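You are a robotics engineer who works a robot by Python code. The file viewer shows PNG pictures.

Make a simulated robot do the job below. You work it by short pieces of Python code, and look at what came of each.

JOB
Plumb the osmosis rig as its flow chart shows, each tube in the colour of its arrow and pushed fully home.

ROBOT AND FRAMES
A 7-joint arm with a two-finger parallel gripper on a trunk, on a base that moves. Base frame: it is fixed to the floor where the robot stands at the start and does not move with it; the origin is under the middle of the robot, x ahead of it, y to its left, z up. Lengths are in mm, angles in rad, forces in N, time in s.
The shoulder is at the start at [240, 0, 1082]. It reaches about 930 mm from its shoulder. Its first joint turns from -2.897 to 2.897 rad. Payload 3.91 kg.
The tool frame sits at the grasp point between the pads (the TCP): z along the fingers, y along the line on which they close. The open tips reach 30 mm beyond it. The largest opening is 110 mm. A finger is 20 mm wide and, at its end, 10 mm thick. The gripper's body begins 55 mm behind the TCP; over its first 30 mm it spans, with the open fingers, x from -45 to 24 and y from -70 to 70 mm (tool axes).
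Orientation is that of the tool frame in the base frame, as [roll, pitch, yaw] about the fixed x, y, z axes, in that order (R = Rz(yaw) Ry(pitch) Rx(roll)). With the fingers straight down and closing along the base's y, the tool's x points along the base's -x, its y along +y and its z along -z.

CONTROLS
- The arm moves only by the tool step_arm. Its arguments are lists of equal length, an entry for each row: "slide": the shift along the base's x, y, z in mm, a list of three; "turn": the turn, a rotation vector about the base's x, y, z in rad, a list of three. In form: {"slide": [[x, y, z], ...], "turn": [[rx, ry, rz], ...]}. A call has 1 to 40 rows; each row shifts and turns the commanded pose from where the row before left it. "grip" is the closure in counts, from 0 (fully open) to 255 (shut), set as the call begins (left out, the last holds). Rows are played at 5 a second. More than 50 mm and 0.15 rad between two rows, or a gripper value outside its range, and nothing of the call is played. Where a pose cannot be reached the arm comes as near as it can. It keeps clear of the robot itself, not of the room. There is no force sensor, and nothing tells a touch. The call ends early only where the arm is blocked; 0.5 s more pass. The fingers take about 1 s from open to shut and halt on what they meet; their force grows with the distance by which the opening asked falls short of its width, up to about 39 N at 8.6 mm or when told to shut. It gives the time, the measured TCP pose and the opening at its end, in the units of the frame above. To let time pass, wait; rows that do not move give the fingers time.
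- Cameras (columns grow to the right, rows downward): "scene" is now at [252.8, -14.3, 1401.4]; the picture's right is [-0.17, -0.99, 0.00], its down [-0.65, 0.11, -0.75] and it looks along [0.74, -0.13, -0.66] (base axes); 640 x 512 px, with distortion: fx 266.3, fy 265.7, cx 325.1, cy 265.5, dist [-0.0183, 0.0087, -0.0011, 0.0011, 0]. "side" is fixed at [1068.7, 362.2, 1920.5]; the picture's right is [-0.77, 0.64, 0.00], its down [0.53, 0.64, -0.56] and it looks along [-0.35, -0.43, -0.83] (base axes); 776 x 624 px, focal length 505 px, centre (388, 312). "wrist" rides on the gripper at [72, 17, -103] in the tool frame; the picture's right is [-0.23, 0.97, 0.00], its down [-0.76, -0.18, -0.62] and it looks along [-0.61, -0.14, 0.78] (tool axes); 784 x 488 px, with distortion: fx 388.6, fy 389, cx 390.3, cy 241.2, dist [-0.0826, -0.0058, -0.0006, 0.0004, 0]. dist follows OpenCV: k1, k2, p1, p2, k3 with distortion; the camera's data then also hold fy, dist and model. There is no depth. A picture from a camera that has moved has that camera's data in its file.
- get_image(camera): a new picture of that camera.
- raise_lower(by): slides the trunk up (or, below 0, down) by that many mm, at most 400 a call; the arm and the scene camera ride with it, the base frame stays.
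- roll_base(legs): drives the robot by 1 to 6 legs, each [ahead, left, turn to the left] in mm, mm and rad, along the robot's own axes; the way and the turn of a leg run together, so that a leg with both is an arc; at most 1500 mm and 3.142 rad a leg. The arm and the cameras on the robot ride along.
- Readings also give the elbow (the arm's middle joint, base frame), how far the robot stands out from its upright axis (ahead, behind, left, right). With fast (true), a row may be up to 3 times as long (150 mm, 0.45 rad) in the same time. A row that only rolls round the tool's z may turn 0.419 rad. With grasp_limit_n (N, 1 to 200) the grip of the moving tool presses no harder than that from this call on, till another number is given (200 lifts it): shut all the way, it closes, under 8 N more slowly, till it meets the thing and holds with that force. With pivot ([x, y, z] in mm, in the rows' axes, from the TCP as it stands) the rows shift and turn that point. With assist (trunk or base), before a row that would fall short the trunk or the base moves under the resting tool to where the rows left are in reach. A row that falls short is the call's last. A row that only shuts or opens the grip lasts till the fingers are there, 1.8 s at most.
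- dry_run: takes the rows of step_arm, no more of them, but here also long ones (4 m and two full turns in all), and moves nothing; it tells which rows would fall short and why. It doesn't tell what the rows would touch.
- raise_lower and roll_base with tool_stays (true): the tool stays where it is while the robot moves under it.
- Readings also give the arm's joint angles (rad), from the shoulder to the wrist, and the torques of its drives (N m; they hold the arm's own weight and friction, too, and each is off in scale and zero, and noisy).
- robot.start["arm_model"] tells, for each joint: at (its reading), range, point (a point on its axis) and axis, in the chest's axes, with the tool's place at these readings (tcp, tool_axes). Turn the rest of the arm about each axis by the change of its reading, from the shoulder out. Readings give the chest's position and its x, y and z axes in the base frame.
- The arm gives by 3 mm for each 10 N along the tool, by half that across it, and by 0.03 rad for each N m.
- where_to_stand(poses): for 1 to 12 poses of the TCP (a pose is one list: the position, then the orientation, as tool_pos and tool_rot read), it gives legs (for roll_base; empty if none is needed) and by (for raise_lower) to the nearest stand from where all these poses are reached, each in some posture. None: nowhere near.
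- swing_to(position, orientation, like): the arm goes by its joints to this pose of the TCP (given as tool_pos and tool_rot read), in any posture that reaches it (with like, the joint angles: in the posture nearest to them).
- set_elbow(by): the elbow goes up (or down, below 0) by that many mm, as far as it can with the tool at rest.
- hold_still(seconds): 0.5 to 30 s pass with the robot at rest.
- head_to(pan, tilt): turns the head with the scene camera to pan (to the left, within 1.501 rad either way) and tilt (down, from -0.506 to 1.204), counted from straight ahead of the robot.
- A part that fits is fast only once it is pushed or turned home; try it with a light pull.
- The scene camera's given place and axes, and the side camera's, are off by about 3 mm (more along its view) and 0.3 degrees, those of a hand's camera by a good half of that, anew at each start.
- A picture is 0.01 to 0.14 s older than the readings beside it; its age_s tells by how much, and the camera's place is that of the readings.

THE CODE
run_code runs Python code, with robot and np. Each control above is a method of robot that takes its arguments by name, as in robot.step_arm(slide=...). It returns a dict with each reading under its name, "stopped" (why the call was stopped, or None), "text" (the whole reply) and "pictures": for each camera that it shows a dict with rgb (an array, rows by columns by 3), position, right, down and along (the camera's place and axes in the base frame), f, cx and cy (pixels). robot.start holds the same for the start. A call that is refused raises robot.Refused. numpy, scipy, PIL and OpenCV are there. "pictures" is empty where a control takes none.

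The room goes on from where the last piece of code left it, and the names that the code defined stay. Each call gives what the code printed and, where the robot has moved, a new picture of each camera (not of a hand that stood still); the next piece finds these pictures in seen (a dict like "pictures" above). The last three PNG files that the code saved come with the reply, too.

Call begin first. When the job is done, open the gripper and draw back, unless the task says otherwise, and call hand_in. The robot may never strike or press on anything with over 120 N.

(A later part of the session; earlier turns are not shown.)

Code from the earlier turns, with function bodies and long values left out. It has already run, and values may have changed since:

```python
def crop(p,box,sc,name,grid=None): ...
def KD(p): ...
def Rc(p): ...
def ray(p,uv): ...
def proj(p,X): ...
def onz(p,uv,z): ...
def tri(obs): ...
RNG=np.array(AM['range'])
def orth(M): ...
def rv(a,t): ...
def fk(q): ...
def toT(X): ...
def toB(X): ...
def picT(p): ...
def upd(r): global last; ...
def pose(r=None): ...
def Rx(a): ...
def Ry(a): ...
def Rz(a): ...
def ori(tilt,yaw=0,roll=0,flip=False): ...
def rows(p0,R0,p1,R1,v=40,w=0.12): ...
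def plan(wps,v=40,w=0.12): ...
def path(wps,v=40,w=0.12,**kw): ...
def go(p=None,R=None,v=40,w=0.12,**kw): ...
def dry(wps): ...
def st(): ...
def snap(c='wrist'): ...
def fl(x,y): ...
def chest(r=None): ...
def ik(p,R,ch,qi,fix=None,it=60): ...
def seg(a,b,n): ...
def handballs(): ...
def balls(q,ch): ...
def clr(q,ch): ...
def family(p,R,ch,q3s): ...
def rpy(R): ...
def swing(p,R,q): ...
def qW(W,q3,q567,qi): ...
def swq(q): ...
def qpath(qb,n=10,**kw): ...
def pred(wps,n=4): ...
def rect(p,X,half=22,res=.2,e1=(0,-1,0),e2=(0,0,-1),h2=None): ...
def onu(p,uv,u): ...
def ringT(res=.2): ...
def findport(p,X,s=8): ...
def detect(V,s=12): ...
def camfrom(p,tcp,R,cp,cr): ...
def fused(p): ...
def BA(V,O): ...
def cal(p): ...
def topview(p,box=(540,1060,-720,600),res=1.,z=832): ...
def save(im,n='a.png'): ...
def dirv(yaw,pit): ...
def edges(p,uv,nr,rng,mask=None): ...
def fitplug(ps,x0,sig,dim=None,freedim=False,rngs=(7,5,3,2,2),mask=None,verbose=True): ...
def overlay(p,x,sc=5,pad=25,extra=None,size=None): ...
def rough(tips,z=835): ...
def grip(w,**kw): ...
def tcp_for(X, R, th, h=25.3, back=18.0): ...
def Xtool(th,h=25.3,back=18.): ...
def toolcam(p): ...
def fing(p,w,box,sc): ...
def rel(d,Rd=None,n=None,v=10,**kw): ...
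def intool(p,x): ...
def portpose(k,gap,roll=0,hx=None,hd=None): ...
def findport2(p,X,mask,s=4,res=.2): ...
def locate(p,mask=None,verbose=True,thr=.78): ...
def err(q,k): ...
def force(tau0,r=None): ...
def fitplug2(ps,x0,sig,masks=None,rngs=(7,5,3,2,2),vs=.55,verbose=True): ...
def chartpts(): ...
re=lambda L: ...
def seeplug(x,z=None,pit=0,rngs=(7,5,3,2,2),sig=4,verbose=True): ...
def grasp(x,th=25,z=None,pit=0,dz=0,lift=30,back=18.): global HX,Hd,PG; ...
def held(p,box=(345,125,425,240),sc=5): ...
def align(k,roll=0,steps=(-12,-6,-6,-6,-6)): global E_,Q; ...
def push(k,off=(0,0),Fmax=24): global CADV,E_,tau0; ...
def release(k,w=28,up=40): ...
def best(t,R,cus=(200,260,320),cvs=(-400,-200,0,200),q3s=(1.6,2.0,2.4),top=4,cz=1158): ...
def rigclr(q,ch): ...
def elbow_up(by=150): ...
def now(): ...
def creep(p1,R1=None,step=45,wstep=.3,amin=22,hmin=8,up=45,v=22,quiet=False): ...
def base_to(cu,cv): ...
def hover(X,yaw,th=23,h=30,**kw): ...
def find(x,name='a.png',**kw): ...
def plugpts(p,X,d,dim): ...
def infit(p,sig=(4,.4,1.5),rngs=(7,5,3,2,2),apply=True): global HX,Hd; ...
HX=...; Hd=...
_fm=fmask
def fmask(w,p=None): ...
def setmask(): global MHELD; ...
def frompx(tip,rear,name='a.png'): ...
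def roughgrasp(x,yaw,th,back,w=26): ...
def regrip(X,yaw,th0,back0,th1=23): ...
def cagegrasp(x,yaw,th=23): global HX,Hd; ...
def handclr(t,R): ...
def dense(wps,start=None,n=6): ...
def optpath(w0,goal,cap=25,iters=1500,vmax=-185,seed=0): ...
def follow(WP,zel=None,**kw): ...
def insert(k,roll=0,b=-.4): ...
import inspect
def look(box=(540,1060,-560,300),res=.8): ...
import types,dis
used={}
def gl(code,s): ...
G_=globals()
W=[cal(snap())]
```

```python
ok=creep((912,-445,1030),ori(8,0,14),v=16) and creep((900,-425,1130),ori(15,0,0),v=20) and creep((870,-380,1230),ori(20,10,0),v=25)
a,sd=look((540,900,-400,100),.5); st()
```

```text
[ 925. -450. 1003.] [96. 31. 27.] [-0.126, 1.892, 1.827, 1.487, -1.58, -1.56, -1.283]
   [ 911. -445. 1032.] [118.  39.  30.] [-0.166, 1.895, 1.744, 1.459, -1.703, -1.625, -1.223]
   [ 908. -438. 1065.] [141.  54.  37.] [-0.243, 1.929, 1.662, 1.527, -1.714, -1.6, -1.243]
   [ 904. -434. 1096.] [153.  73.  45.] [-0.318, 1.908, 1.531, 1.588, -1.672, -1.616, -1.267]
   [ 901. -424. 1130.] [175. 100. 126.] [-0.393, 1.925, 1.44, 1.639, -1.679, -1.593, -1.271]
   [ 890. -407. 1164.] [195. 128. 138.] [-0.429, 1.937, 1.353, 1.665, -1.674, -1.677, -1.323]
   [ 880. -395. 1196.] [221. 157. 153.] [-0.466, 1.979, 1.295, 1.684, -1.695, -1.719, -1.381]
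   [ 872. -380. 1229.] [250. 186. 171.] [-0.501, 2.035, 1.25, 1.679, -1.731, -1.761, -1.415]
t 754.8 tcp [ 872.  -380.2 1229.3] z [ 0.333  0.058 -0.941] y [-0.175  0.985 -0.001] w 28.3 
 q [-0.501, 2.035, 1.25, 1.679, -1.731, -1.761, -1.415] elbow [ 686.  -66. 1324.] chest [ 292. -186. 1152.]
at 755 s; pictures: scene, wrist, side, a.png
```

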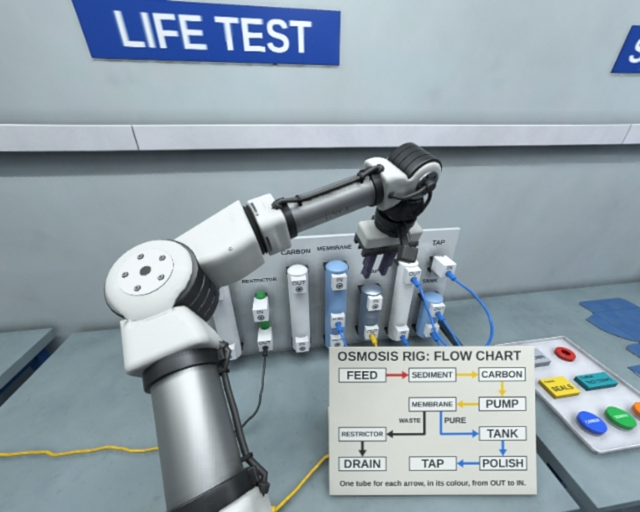

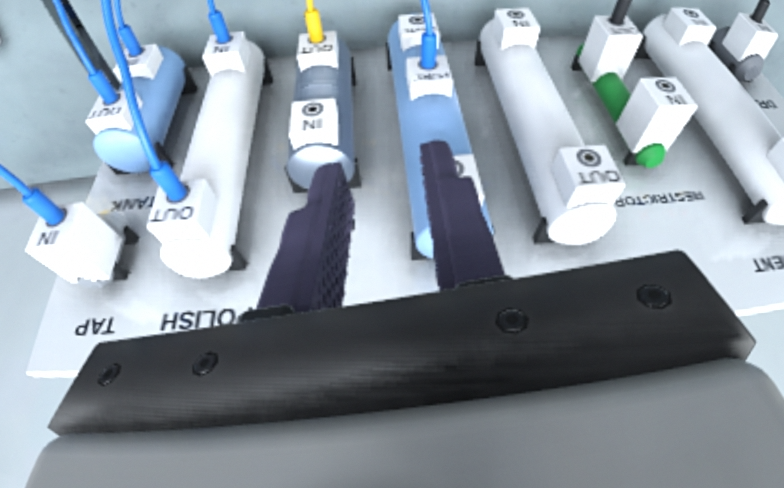

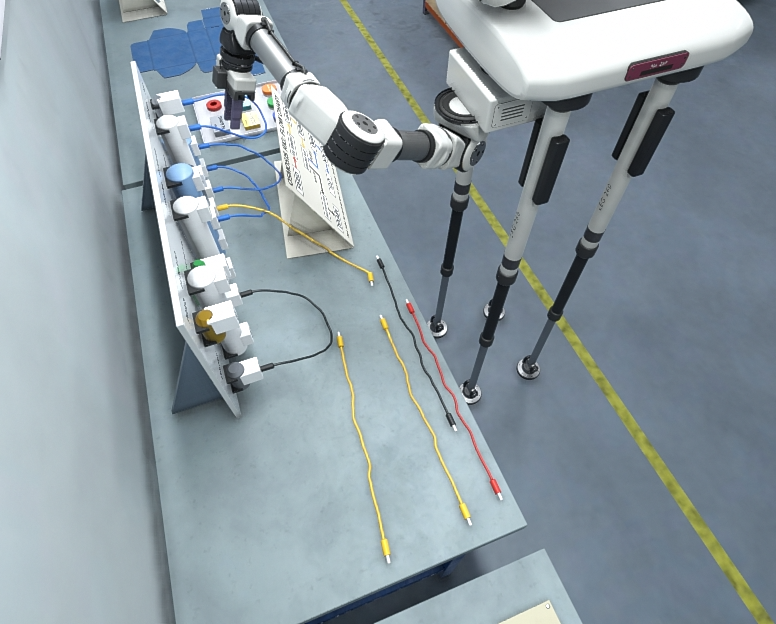

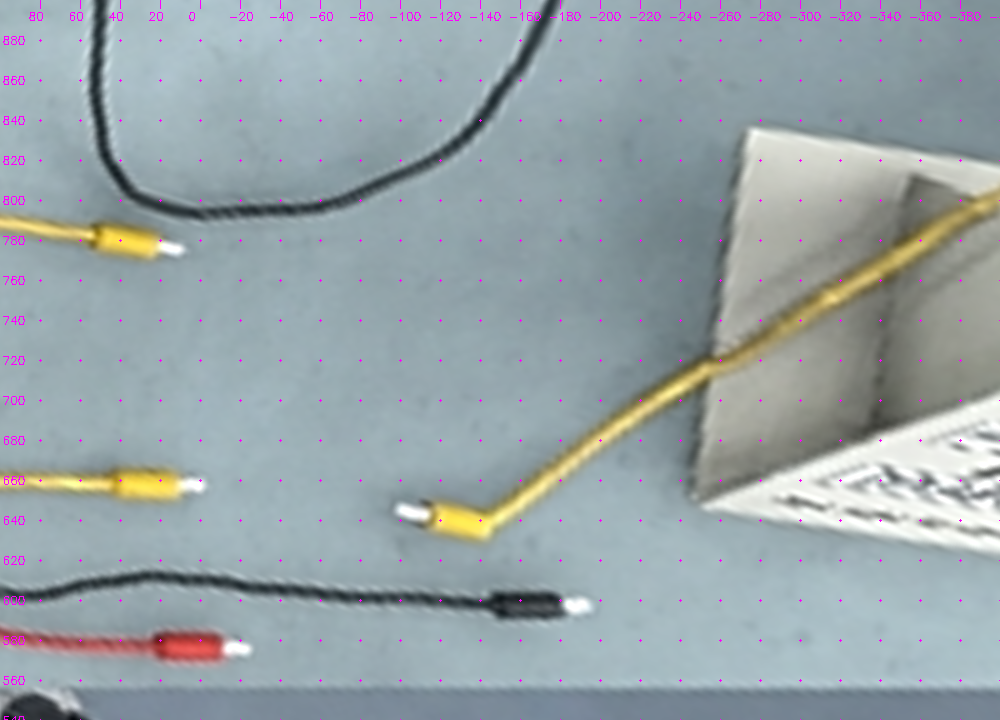

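```python
th_,Rh=hover((642,-115),78,th=23,h=0); print(th_,handclr(th_,Rh),handclr(th_+[0,0,30],Rh),handclr(th_+[0,0,100],Rh))
best(th_,Rh,cus=(110,160,210),cvs=(-100,-20,60),q3s=(1.0,1.4,1.8),top=8)
go((870,-330,1240),ori(20,30,0),v=25)
base_to(130,-20); print(now())
```

```text
[ 636.638 -140.225  852.5  ] (np.float64(50.66308882613146), np.float64(278.5188056127406), np.float64(73.21342493461862)) (np.float64(57.23775950371717), np.float64(278.5188056127406), np.float64(103.21342493461862)) (np.float64(79.38841019562497), np.float64(278.5188056127406), np.float64(173.21342493461862))
    [87. 51.] 160 60 [-0.31  1.46  1.8   1.92 -1.33 -1.79 -3.  ]
    [87. 51.] 160 -20 [-0.55  1.41  1.8   2.07 -1.23 -1.84 -2.91]
    [87. 51.] 160 -100 [-0.81  1.36  1.8   2.18 -1.11 -1.88 -2.75]
    [87. 51.] 110 60 [-0.29  1.49  1.8   1.78 -1.33 -1.75 -2.87]
    [87. 51.] 110 -20 [-0.52  1.46  1.8   1.92 -1.25 -1.77 -2.79]
    [87. 51.] 110 -100 [-0.74  1.43  1.8   2.02 -1.16 -1.79 -2.66]
t 758.0 tcp [ 704.7 -164.8 1238.8] z [ 0.298  0.17  -0.939] y [-0.491  0.871  0.002] w 28.3 
 q [-0.583, 2.086, 1.257, 1.684, -1.777, -1.838, -1.676] elbow [ 504.  121. 1338.] chest [ 129.  -19. 1150.]
[328.348 214.238 316.627]
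at 758 s; pictures: scene, wrist, side
```

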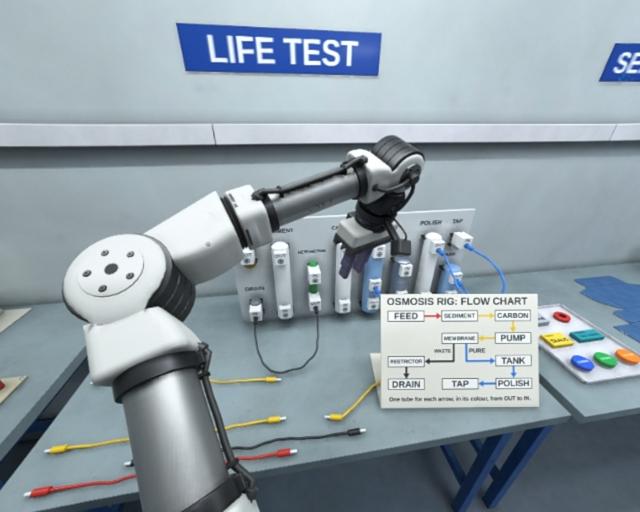

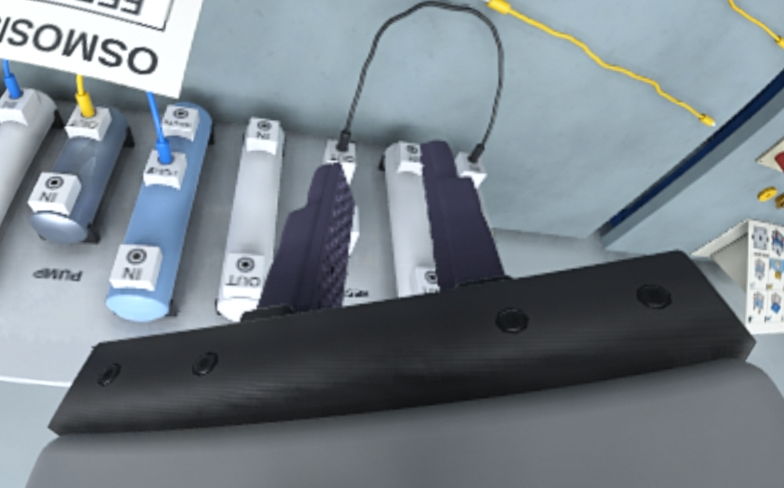

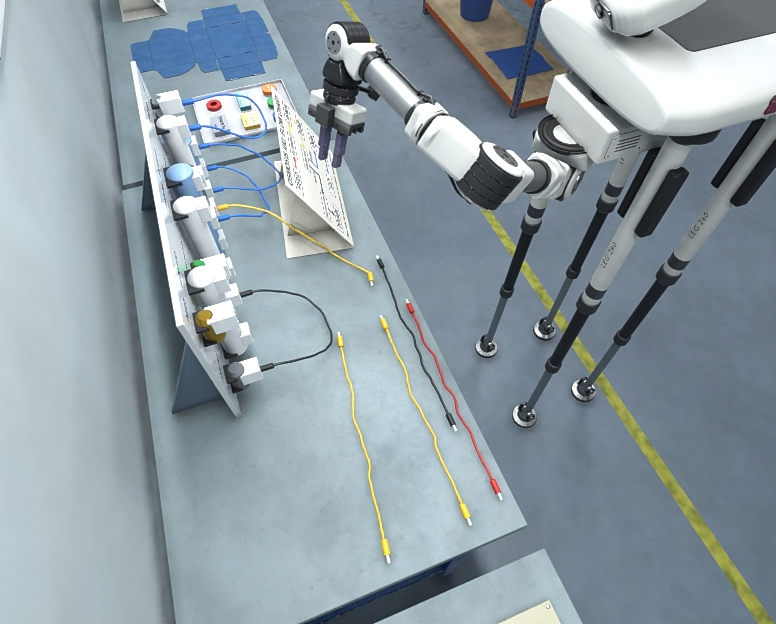

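```python
print(RNG)
tH,RH=hover((642,-115),78,th=23,h=30)
WP=[((650,-130,1050),ori(22,55)),(tH+[0,0,60],RH),(tH,RH)]
c=pred(WP); print(dry(WP))
if c is not None and c.min()>40:
    grip(24); path(WP[:2],v=30); print(now()); creep(tH,RH,up=0,v=15)
    x=find((642,-115,78)); print(x); st()
```

```text
[[-2.862  2.862]
 [-1.152  2.164]
 [-2.566  2.566]
 [ 0.035  2.566]
 [-2.862  2.862]
 [-2.007  2.007]
 [-3.002  3.002]]
pred [ 650. -130. 1050.] [-0.63  1.73  1.42  2.08 -1.53 -1.91 -2.38] [203. 121.]
pred [ 637. -140.  942.] [-0.55  1.49  1.57  2.03 -1.37 -1.99 -2.82] [130.  76.]
pred [ 637. -140.  882.] [-0.56  1.33  1.63  2.01 -1.19 -2.   -2.78] [101.  57.]
every row is in reach
[127.816  74.547 271.666]
   [ 637. -140.  914.] [115.  65. 272.] [-0.503, 1.761, 1.831, 2.026, -1.517, -1.639, -2.866]
   [ 635. -140.  882.] [100.  57. 274.] [-0.48, 1.726, 1.892, 2.005, -1.477, -1.604, -2.882]
fit [ 648.38 -109.22  827.2    78.18   -0.  ] +- [0.1 0.2 0.  0.4 0. ] med px 0.22
[ 648.381 -109.22   827.2     78.177   -0.   ]
t 763.7 tcp [ 635.  -140.4  882.7] z [ 0.079  0.381 -0.921] y [-0.979  0.206  0.001] w 24.2 
 q [-0.48, 1.728, 1.89, 2.007, -1.477, -1.604, -2.883] elbow [ 560.  115. 1191.] chest [ 128.  -19. 1151.]
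at 764 s; pictures: scene, wrist, side, a.png
```

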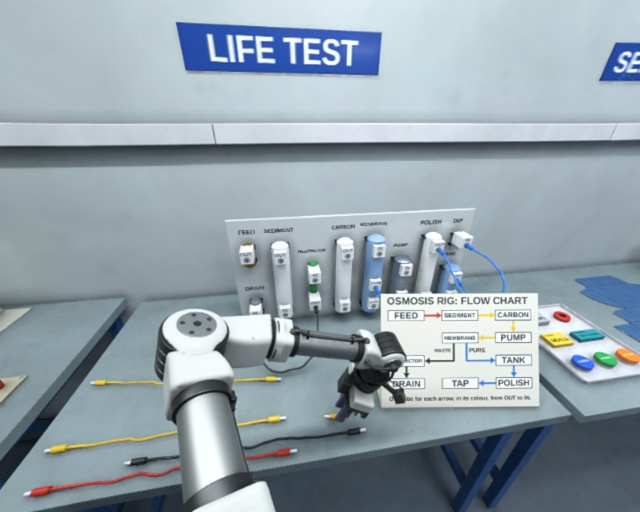

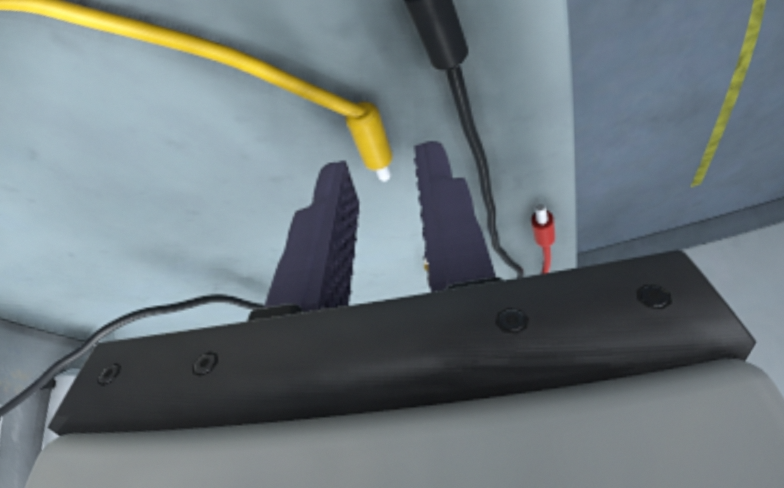

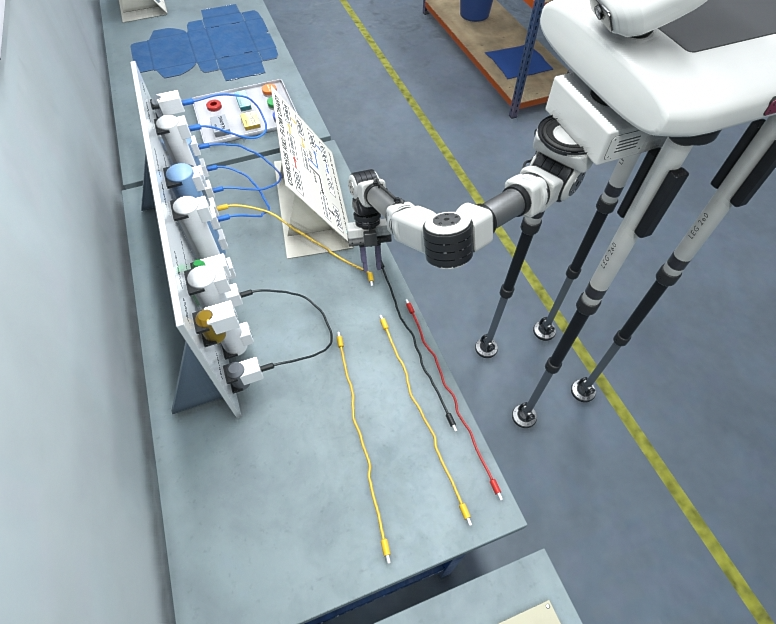

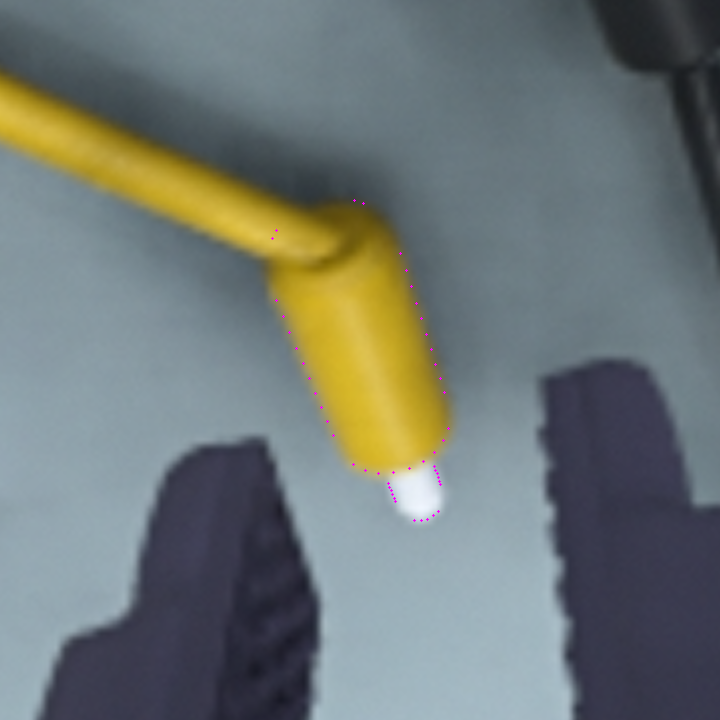

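```python
grasp(x,th=23,dz=-.3,lift=22,back=18); p=cal(snap()); infit(p,apply=False); st(); print(now())
```

```text
fit [ 648.39 -109.22  827.2    78.15   -0.  ] +- [0.1 0.2 0.  0.4 0. ] med px 0.22
fit [ 648.64 -110.74  827.2    77.87   -0.  ] +- [0.1 0.2 0.  0.3 0. ] med px 0.15
fit [ 649.35 -110.27  827.2    77.97   -0.  ] +- [0.1 0.2 0.  0.3 0. ] med px 0.21
in tool [-13.74   -0.135  33.837] [-0.92  -0.003  0.391] tcp [ 643.95  -135.571  852.972]
width 12.5
infit slide,lift,pitch,y [-0.83  0.04 -1.48 -0.04] n [10, 6, 5, 2, 3] med 0.5
t 768.0 tcp [ 642.6 -135.   876.3] z [ 0.084  0.381 -0.921] y [-0.977  0.215  0.001] w 12.5 
 q [-0.49, 1.724, 1.904, 1.995, -1.461, -1.588, -2.855] elbow [ 558.  118. 1194.] chest [ 127.  -20. 1149.]
[ 95.183  57.785 268.789]
at 768 s; pictures: scene, wrist, side, g.png
```

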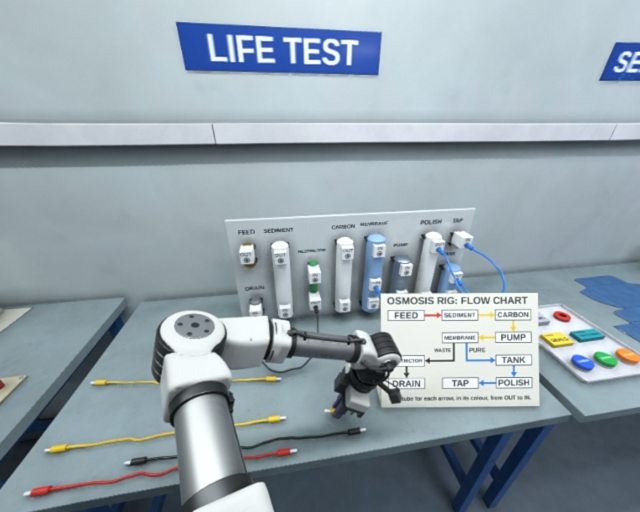

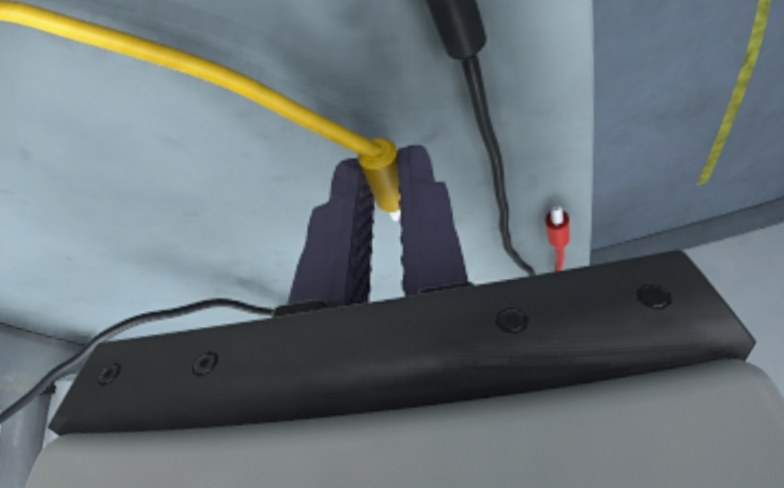

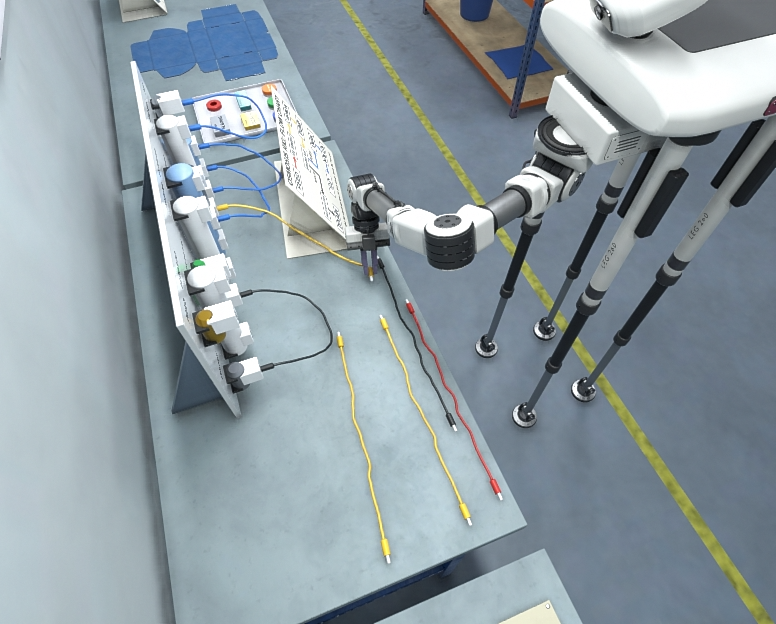

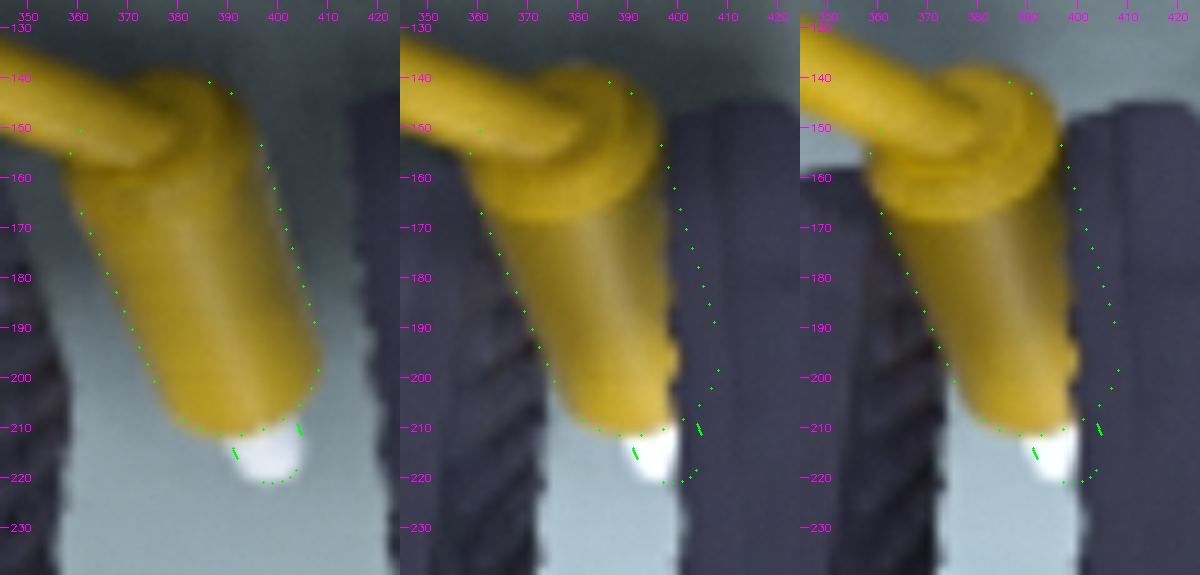

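```python
setmask()
for roll in (0,-10,-20): print(roll,[np.round(handclr(*portpose('memI',g_,roll)),0) for g_ in (45,35,27,21)])
R1=ori(12,55,0)
D=dense([((700,-105,970),R1),((860,-145,970),R1),((885,-200,1080),ori(15,35,0)),((900,-290,1130),ori(20,10,0)),portpose('memI',35,0)],n=3)
for t,R in D: print(t.round(),np.round(handclr(t,R)),round(np.linalg.norm(t+R@(HX-30*Hd)-np.array([952,-433,920]))))
best(*portpose('memI',20,0),cus=(290,),cvs=(-140,-60,0),q3s=(.8,1.2,1.6),top=9)
```

```text
0 [array([ 89.,  37., 357.]), array([ 90.,  27., 357.]), array([ 92.,  19., 357.]), array([ 93.,  13., 357.])]
-10 [array([ 85.,  37., 347.]), array([ 86.,  27., 347.]), array([ 87.,  19., 347.]), array([ 88.,  13., 347.])]
-20 [array([ 77.,  37., 334.]), array([ 78.,  27., 334.]), array([ 79.,  19., 334.]), array([ 81.,  13., 334.])]
[ 662. -125.  908.] [ 69. 254. 130.] 423
[ 681. -115.  939.] [ 81. 235. 163.] 415
[ 700. -105.  970.] [ 93. 217. 196.] 412
[ 753. -118.  970.] [ 76. 163. 196.] 370
[ 807. -132.  970.] [ 49. 110. 196.] 331
[ 860. -145.  970.] [ 27.  57. 196.] 298
[ 868. -163. 1007.] [ 18.  52. 232.] 285
[ 877. -182. 1043.] [ 25.  48. 268.] 277
[ 885. -200. 1080.] [ 51.  45. 305.] 275
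[ 890. -230. 1097.] [ 62.  48. 320.] 260
[ 895. -260. 1113.] [ 75.  58. 336.] 248
[ 900. -290. 1130.] [ 89.  51. 352.] 240
[ 907. -303. 1132.] [ 89.  43. 354.] 233
[ 914. -315. 1134.] [ 89.  35. 355.] 226
[ 922. -328. 1136.] [ 90.  27. 357.] 220
    [190.  94.] 290 0 [-0.13  1.97  1.6   1.41 -1.59 -1.49 -1.29]
    [190.  94.] 290 -60 [-0.3   2.03  1.6   1.55 -1.64 -1.43 -1.27]
    [190.  94.] 290 -140 [-0.53  2.1   1.6   1.69 -1.72 -1.33 -1.2 ]
    [155.  94.] 290 -140 [-0.44  1.64  1.2   1.69 -1.29 -1.79 -1.17]
    [155.  94.] 290 -60 [-0.23  1.63  1.2   1.55 -1.22 -1.83 -1.22]
    [155.  94.] 290 0 [-0.07  1.63  1.2   1.41 -1.17 -1.83 -1.23]
at 768 s; pictures: none, as the robot has not moved
```

```python
ok=creep((705,-95,980),R1,up=0,v=18,step=60)
if ok:
    base_to(290,-40); print(now())
a,sd=look(); st()
```

```text
[ 664. -122.  910.] [109.  72. 247.] [-0.574, 1.765, 1.838, 2.0, -1.482, -1.553, -2.648]
   [ 684. -110.  945.] [129.  87. 227.] [-0.661, 1.789, 1.747, 1.986, -1.522, -1.529, -2.41]
   [705. -95. 979.] [148. 103. 208.] [-0.728, 1.817, 1.67, 1.936, -1.595, -1.511, -2.159]
t 772.9 tcp [ 867.8 -117.4  978.3] z [ 0.117  0.173 -0.978] y [-0.816  0.578  0.004] w 12.5 
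 q [-0.728, 1.817, 1.67, 1.936, -1.593, -1.511, -2.161] elbow [ 679.  164. 1236.] chest [ 291.  -41. 1152.]
[96.363 54.579 44.253]
t 772.9 tcp [ 867.8 -117.4  978.3] z [ 0.117  0.173 -0.978] y [-0.816  0.578  0.004] w 12.5 
 q [-0.728, 1.817, 1.67, 1.936, -1.593, -1.511, -2.161] elbow [ 679.  164. 1236.] chest [ 291.  -41. 1152.]
at 773 s; pictures: scene, wrist, side, a.png
```

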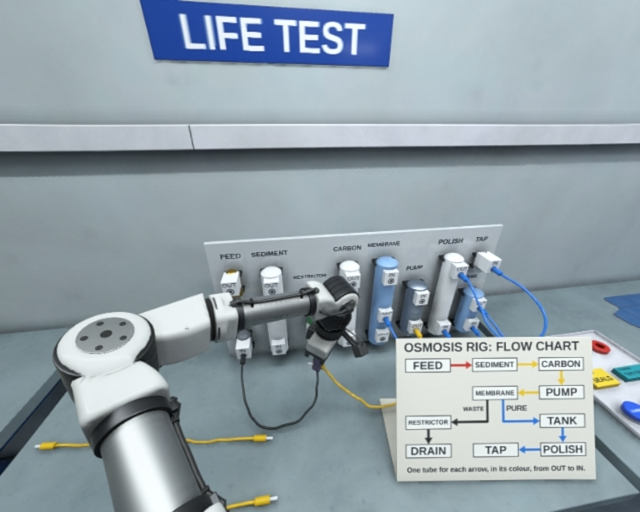

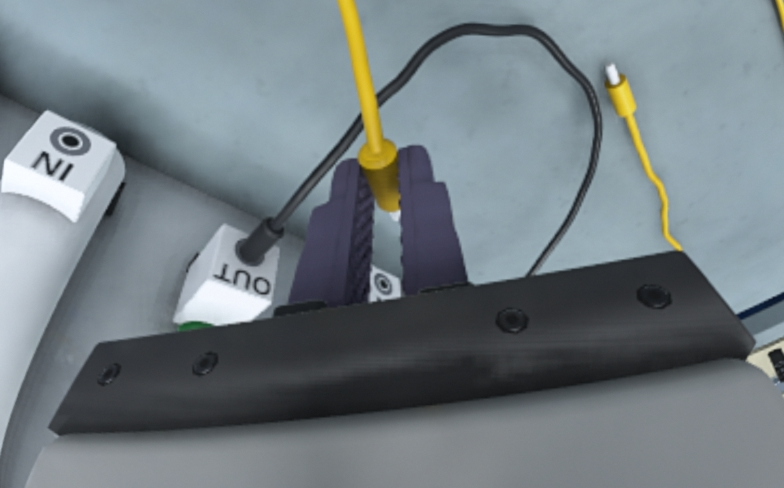

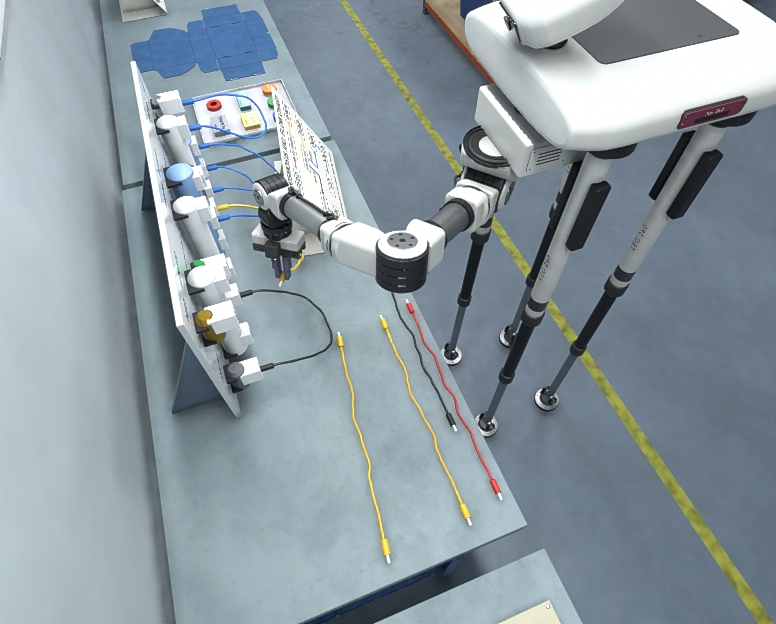

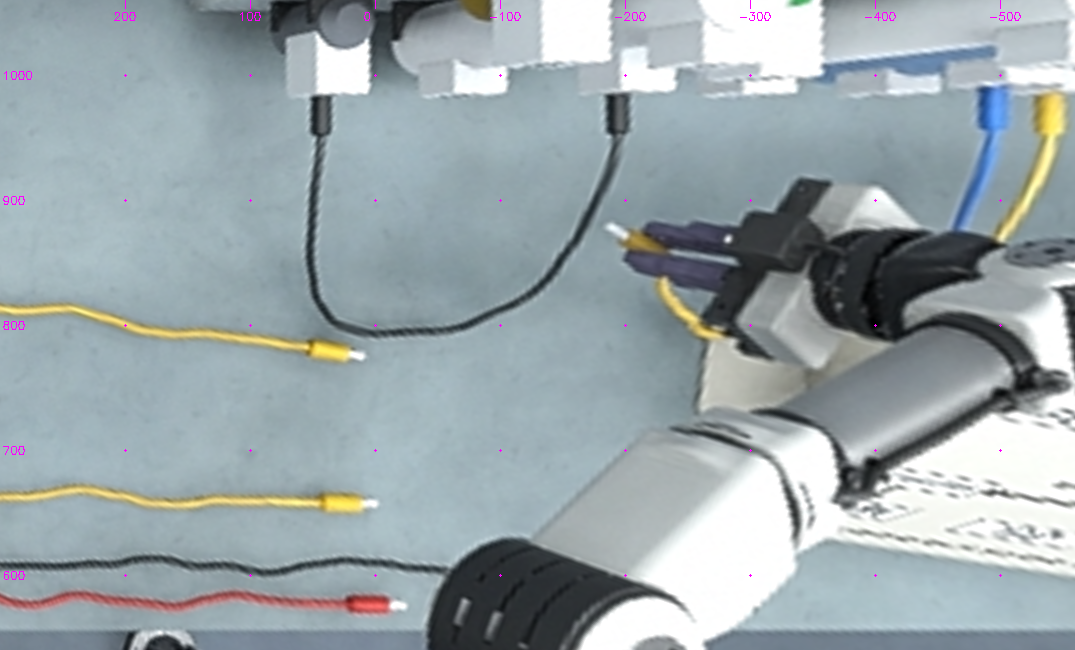

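```python
ok=follow([((890,-150,1070),ori(12,45,0)),((905,-250,1120),ori(15,30,0)),portpose('memI',35,0)],quiet=True)
a,sd=look(); st(); print(now())
q=locate(cal(snap()),verbose=True); print(err(q,'memI')); infit(q,apply=False); save(held(q),'g.png')
```

```text
t 782.0 tcp [ 923.1 -328.2 1133.3] z [ 0.389  0.003 -0.921] y [-0.003  1.     0.001] w 12.5 
 q [-0.262, 1.902, 1.461, 1.555, -1.513, -1.585, -1.314] elbow [ 729.   14. 1274.] chest [ 292.  -41. 1151.]
[184.093  88.533 113.281]
 loc [('memI', np.float64(0.98), np.float64(0.3), [-0.2, -0.6]), ('carO', np.float64(0.96), np.float64(1.0), [0.2, -0.6]), ('pumI', np.float64(0.95), np.float64(1.0), [0.0, -0.8]), ('resI', np.float64(0.95), np.float64(1.0), [0.1, -0.8])] corr [ 0.1 -0.1  0.6  0.2 -0.2  0.1] res 1.1
(array([-17.975,  -0.063,  -2.101]), array([ 0.145, -0.093]))
infit slide,lift,pitch,y [-0.82 -0.07 -1.52 -0.05] n [10, 6, 5, 2, 4] med 0.25
at 782 s; pictures: scene, wrist, side, a.png, g.png
```

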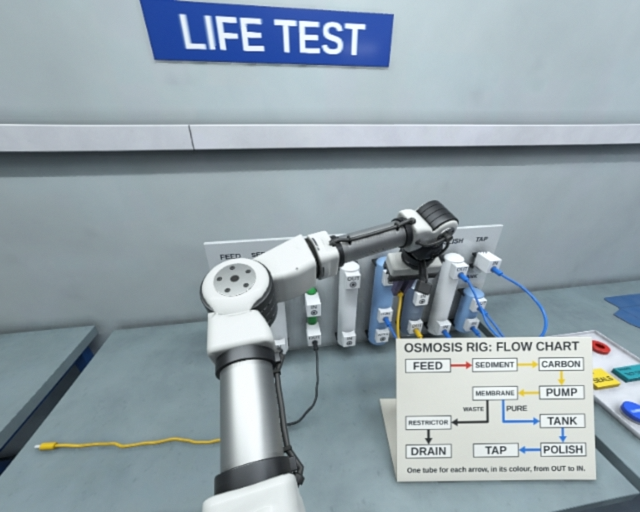

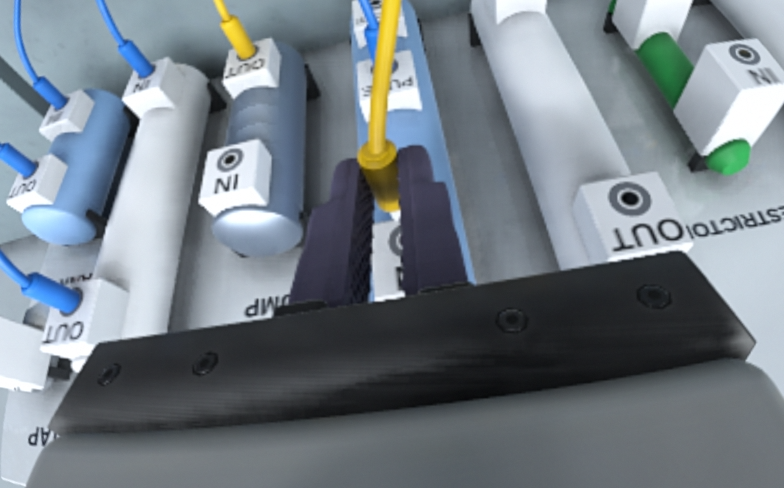

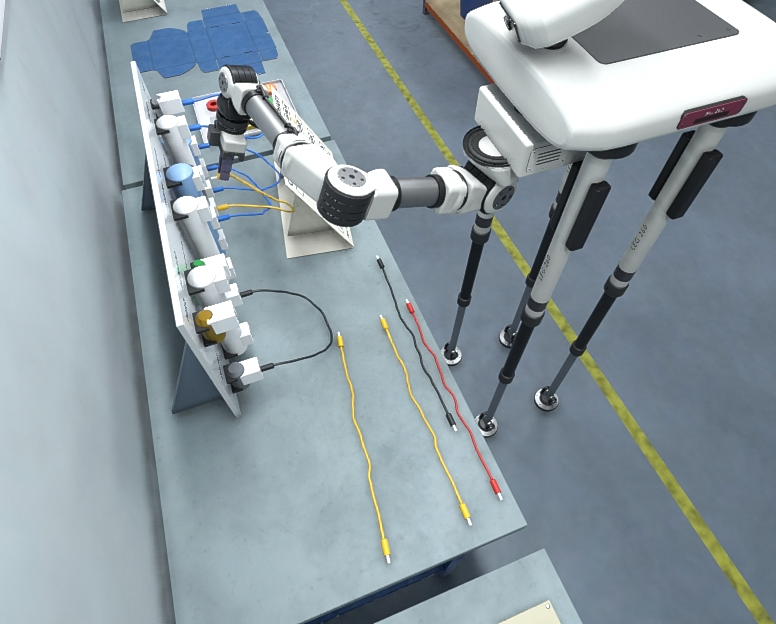

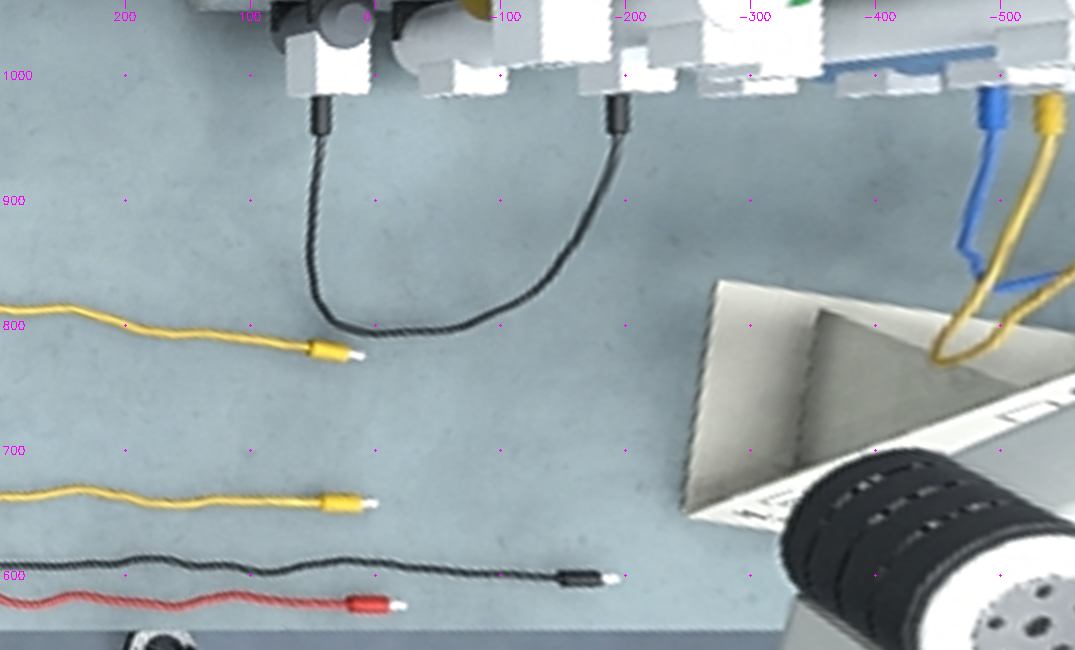

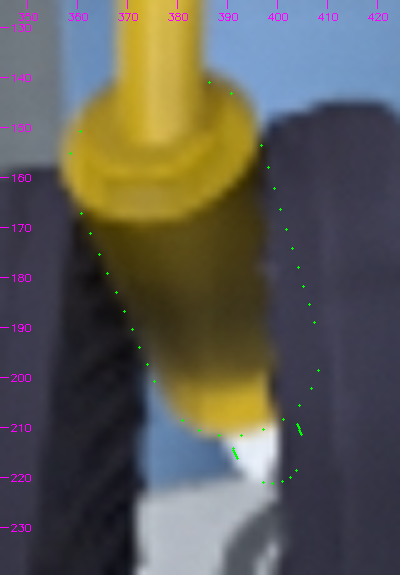

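```python
print(insert('memI',0)); st()
```

```text
e [-12.37   0.25  -0.37] [0.27 0.06]
 loc [('memI', np.float64(0.98), np.float64(0.3), [-0.4, 0.6]), ('carO', np.float64(0.97), np.float64(1.0), [-0.4, 0.5]), ('pumI', np.float64(0.96), np.float64(1.0), [0.0, 0.7]), ('resI', np.float64(0.95), np.float64(1.0), [-0.9, 0.6])] corr [-0.4  0.2 -0.3  0.7  0.1  0.1] res 0.8
  e [-6.69  0.09 -0.34] [0.23 0.06]
[185.724  92.231 102.333]
  cmd 5.0 e [ 4.7 -0.2 -0.4] [ 0.4 -0.2] F [ 2.5 -2.4  2. ] w 12.5
  cmd 14.0 e [10.8 -0.2 -0.5] [ 0.4 -0.5] F [ 6.8 -3.4  2.3] w 12.5
  cmd 21.0 e [16.7 -0.2 -0.6] [ 0.3 -0.7] F [11.7 -4.9  1.4] w 12.5
  cmd 24.0 e [16.7 -0.2 -0.6] [ 0.4 -0.9] F [18.2 -8.2  1.5] w 12.5
  cmd 27.0 e [16.7 -0.2 -0.7] [ 0.4 -1.3] F [ 26.4 -10.    2.9] w 12.5
depth 16.676870178651875
  cmd 14.2 e [16.7 -0.1 -0.5] [0.4 0.3] F [-4.5 -0.   0.9] w 12.5
  cmd 16.7 e [16.7 -0.2 -0.5] [0.4 0.1] F [-2.2 -1.6  1.7] w 12.5
OK
[216.486 131.677 100.321]
True
t 793.1 tcp [ 939.1 -330.  1173.8] z [ 0.393  0.002 -0.919] y [-0.008  1.    -0.001] w 28.4 
 q [-0.227, 1.944, 1.433, 1.436, -1.541, -1.62, -1.237] elbow [ 726.   -2. 1288.] chest [ 291.  -41. 1152.]
at 793 s; pictures: scene, wrist, side, al.png, p.png, r.png
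```

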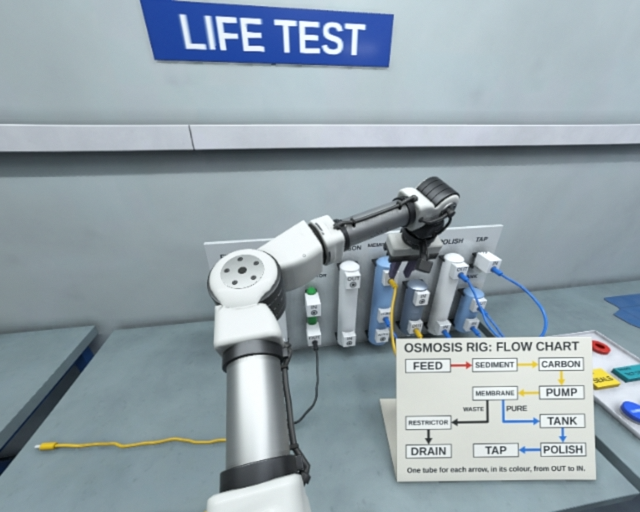

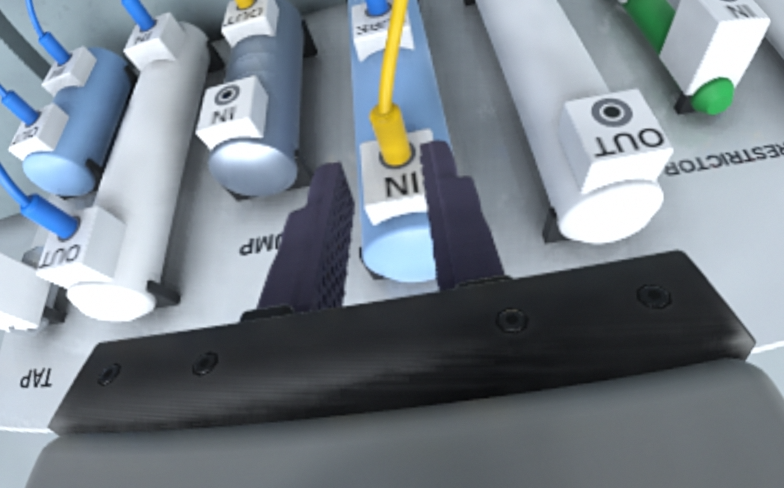

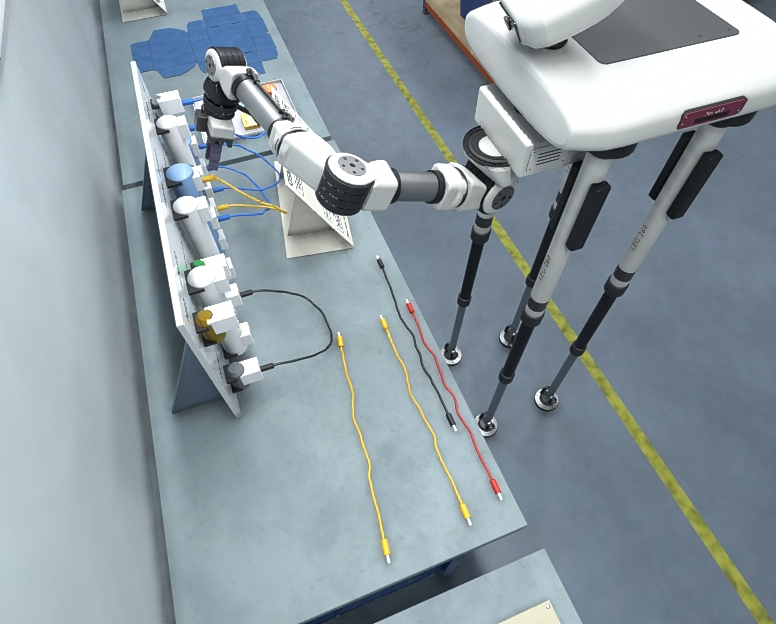

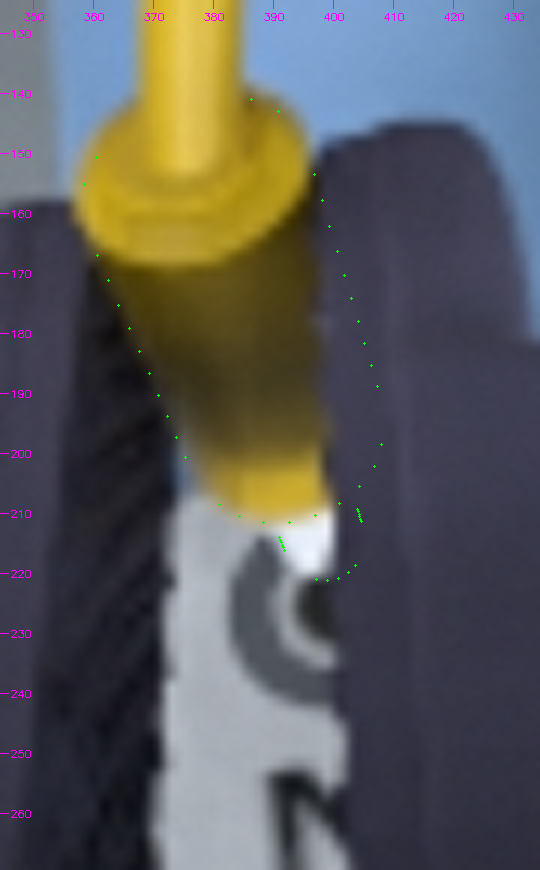

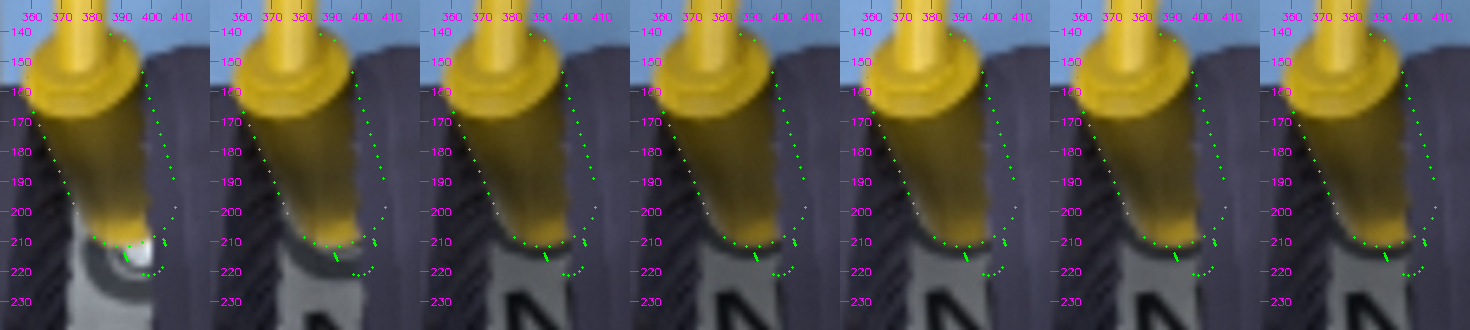

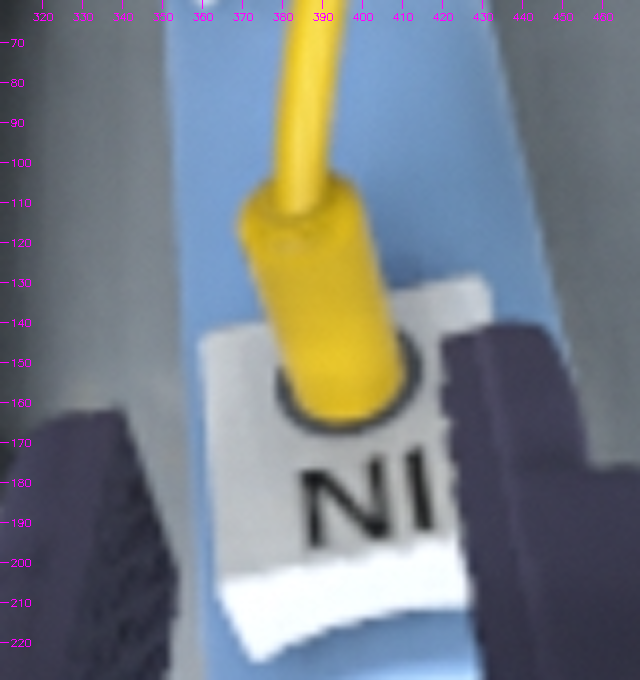

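```python
go((880,-300,1230),ori(20,-30,0),v=25)
base_to(130,-20)
tH,RH=hover((598,-178),-91,th=23,h=30); print(handclr(tH-[0,0,30],RH))
WP=[((630,-150,1100),ori(22,-70)),(tH+[0,0,60],RH),(tH,RH)]
c=pred(WP); print(dry(WP))
if c is not None and c.min()>35:
    grip(24); path(WP[:2],v=30); print(now()); creep(tH,RH,up=0,v=15)
    x=find((598,-178,-91)); print(x); st()
```

```text
t 796.3 tcp [ 721.9 -278.3 1230.9] z [ 0.295 -0.172 -0.94 ] y [0.505 0.863 0.001] w 28.4 
 q [-0.4, 1.946, 1.213, 1.59, -1.726, -1.646, -0.75] elbow [ 548.   74. 1296.] chest [ 131.  -20. 1150.]
(np.float64(93.75869046671583), np.float64(314.0023062537322), np.float64(73.21342493461862))
pred [ 630. -150. 1100.] [-0.93  1.66  1.21  2.16 -1.82 -1.43 -0.06] [279. 168.]
pred [ 598. -152.  942.] [-0.88  0.84  1.21  2.25 -1.3  -1.88  0.41] [219. 122.]
pred [ 598. -152.  882.] [-0.9   0.56  1.21  2.23 -1.04 -1.99  0.62] [197. 102.]
every row is in reach
[220.006 122.774 310.372]
   [ 599. -153.  912.] [206. 111. 309.] [-1.005, 1.246, 1.566, 2.246, -1.463, -1.4, 0.361]
   [ 600. -152.  883.] [196. 102. 308.] [-1.018, 1.215, 1.63, 2.231, -1.403, -1.375, 0.396]
fit [ 602.9  -176.33  827.2   -89.83   -0.  ] +- [0.1 0.2 0.  0.4 0. ] med px 0.3
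[ 602.896 -176.329  827.2    -89.826   -0.   ]
t 803.3 tcp [ 599.6 -152.5  883. ] z [-0.009 -0.385 -0.923] y [ 1.    -0.023 -0.001] w 24.3 
 q [-1.018, 1.215, 1.63, 2.231, -1.403, -1.377, 0.394] elbow [ 444.  248. 1022.] chest [ 132.  -19. 1150.]
at 803 s; pictures: scene, wrist, side, a.png
```

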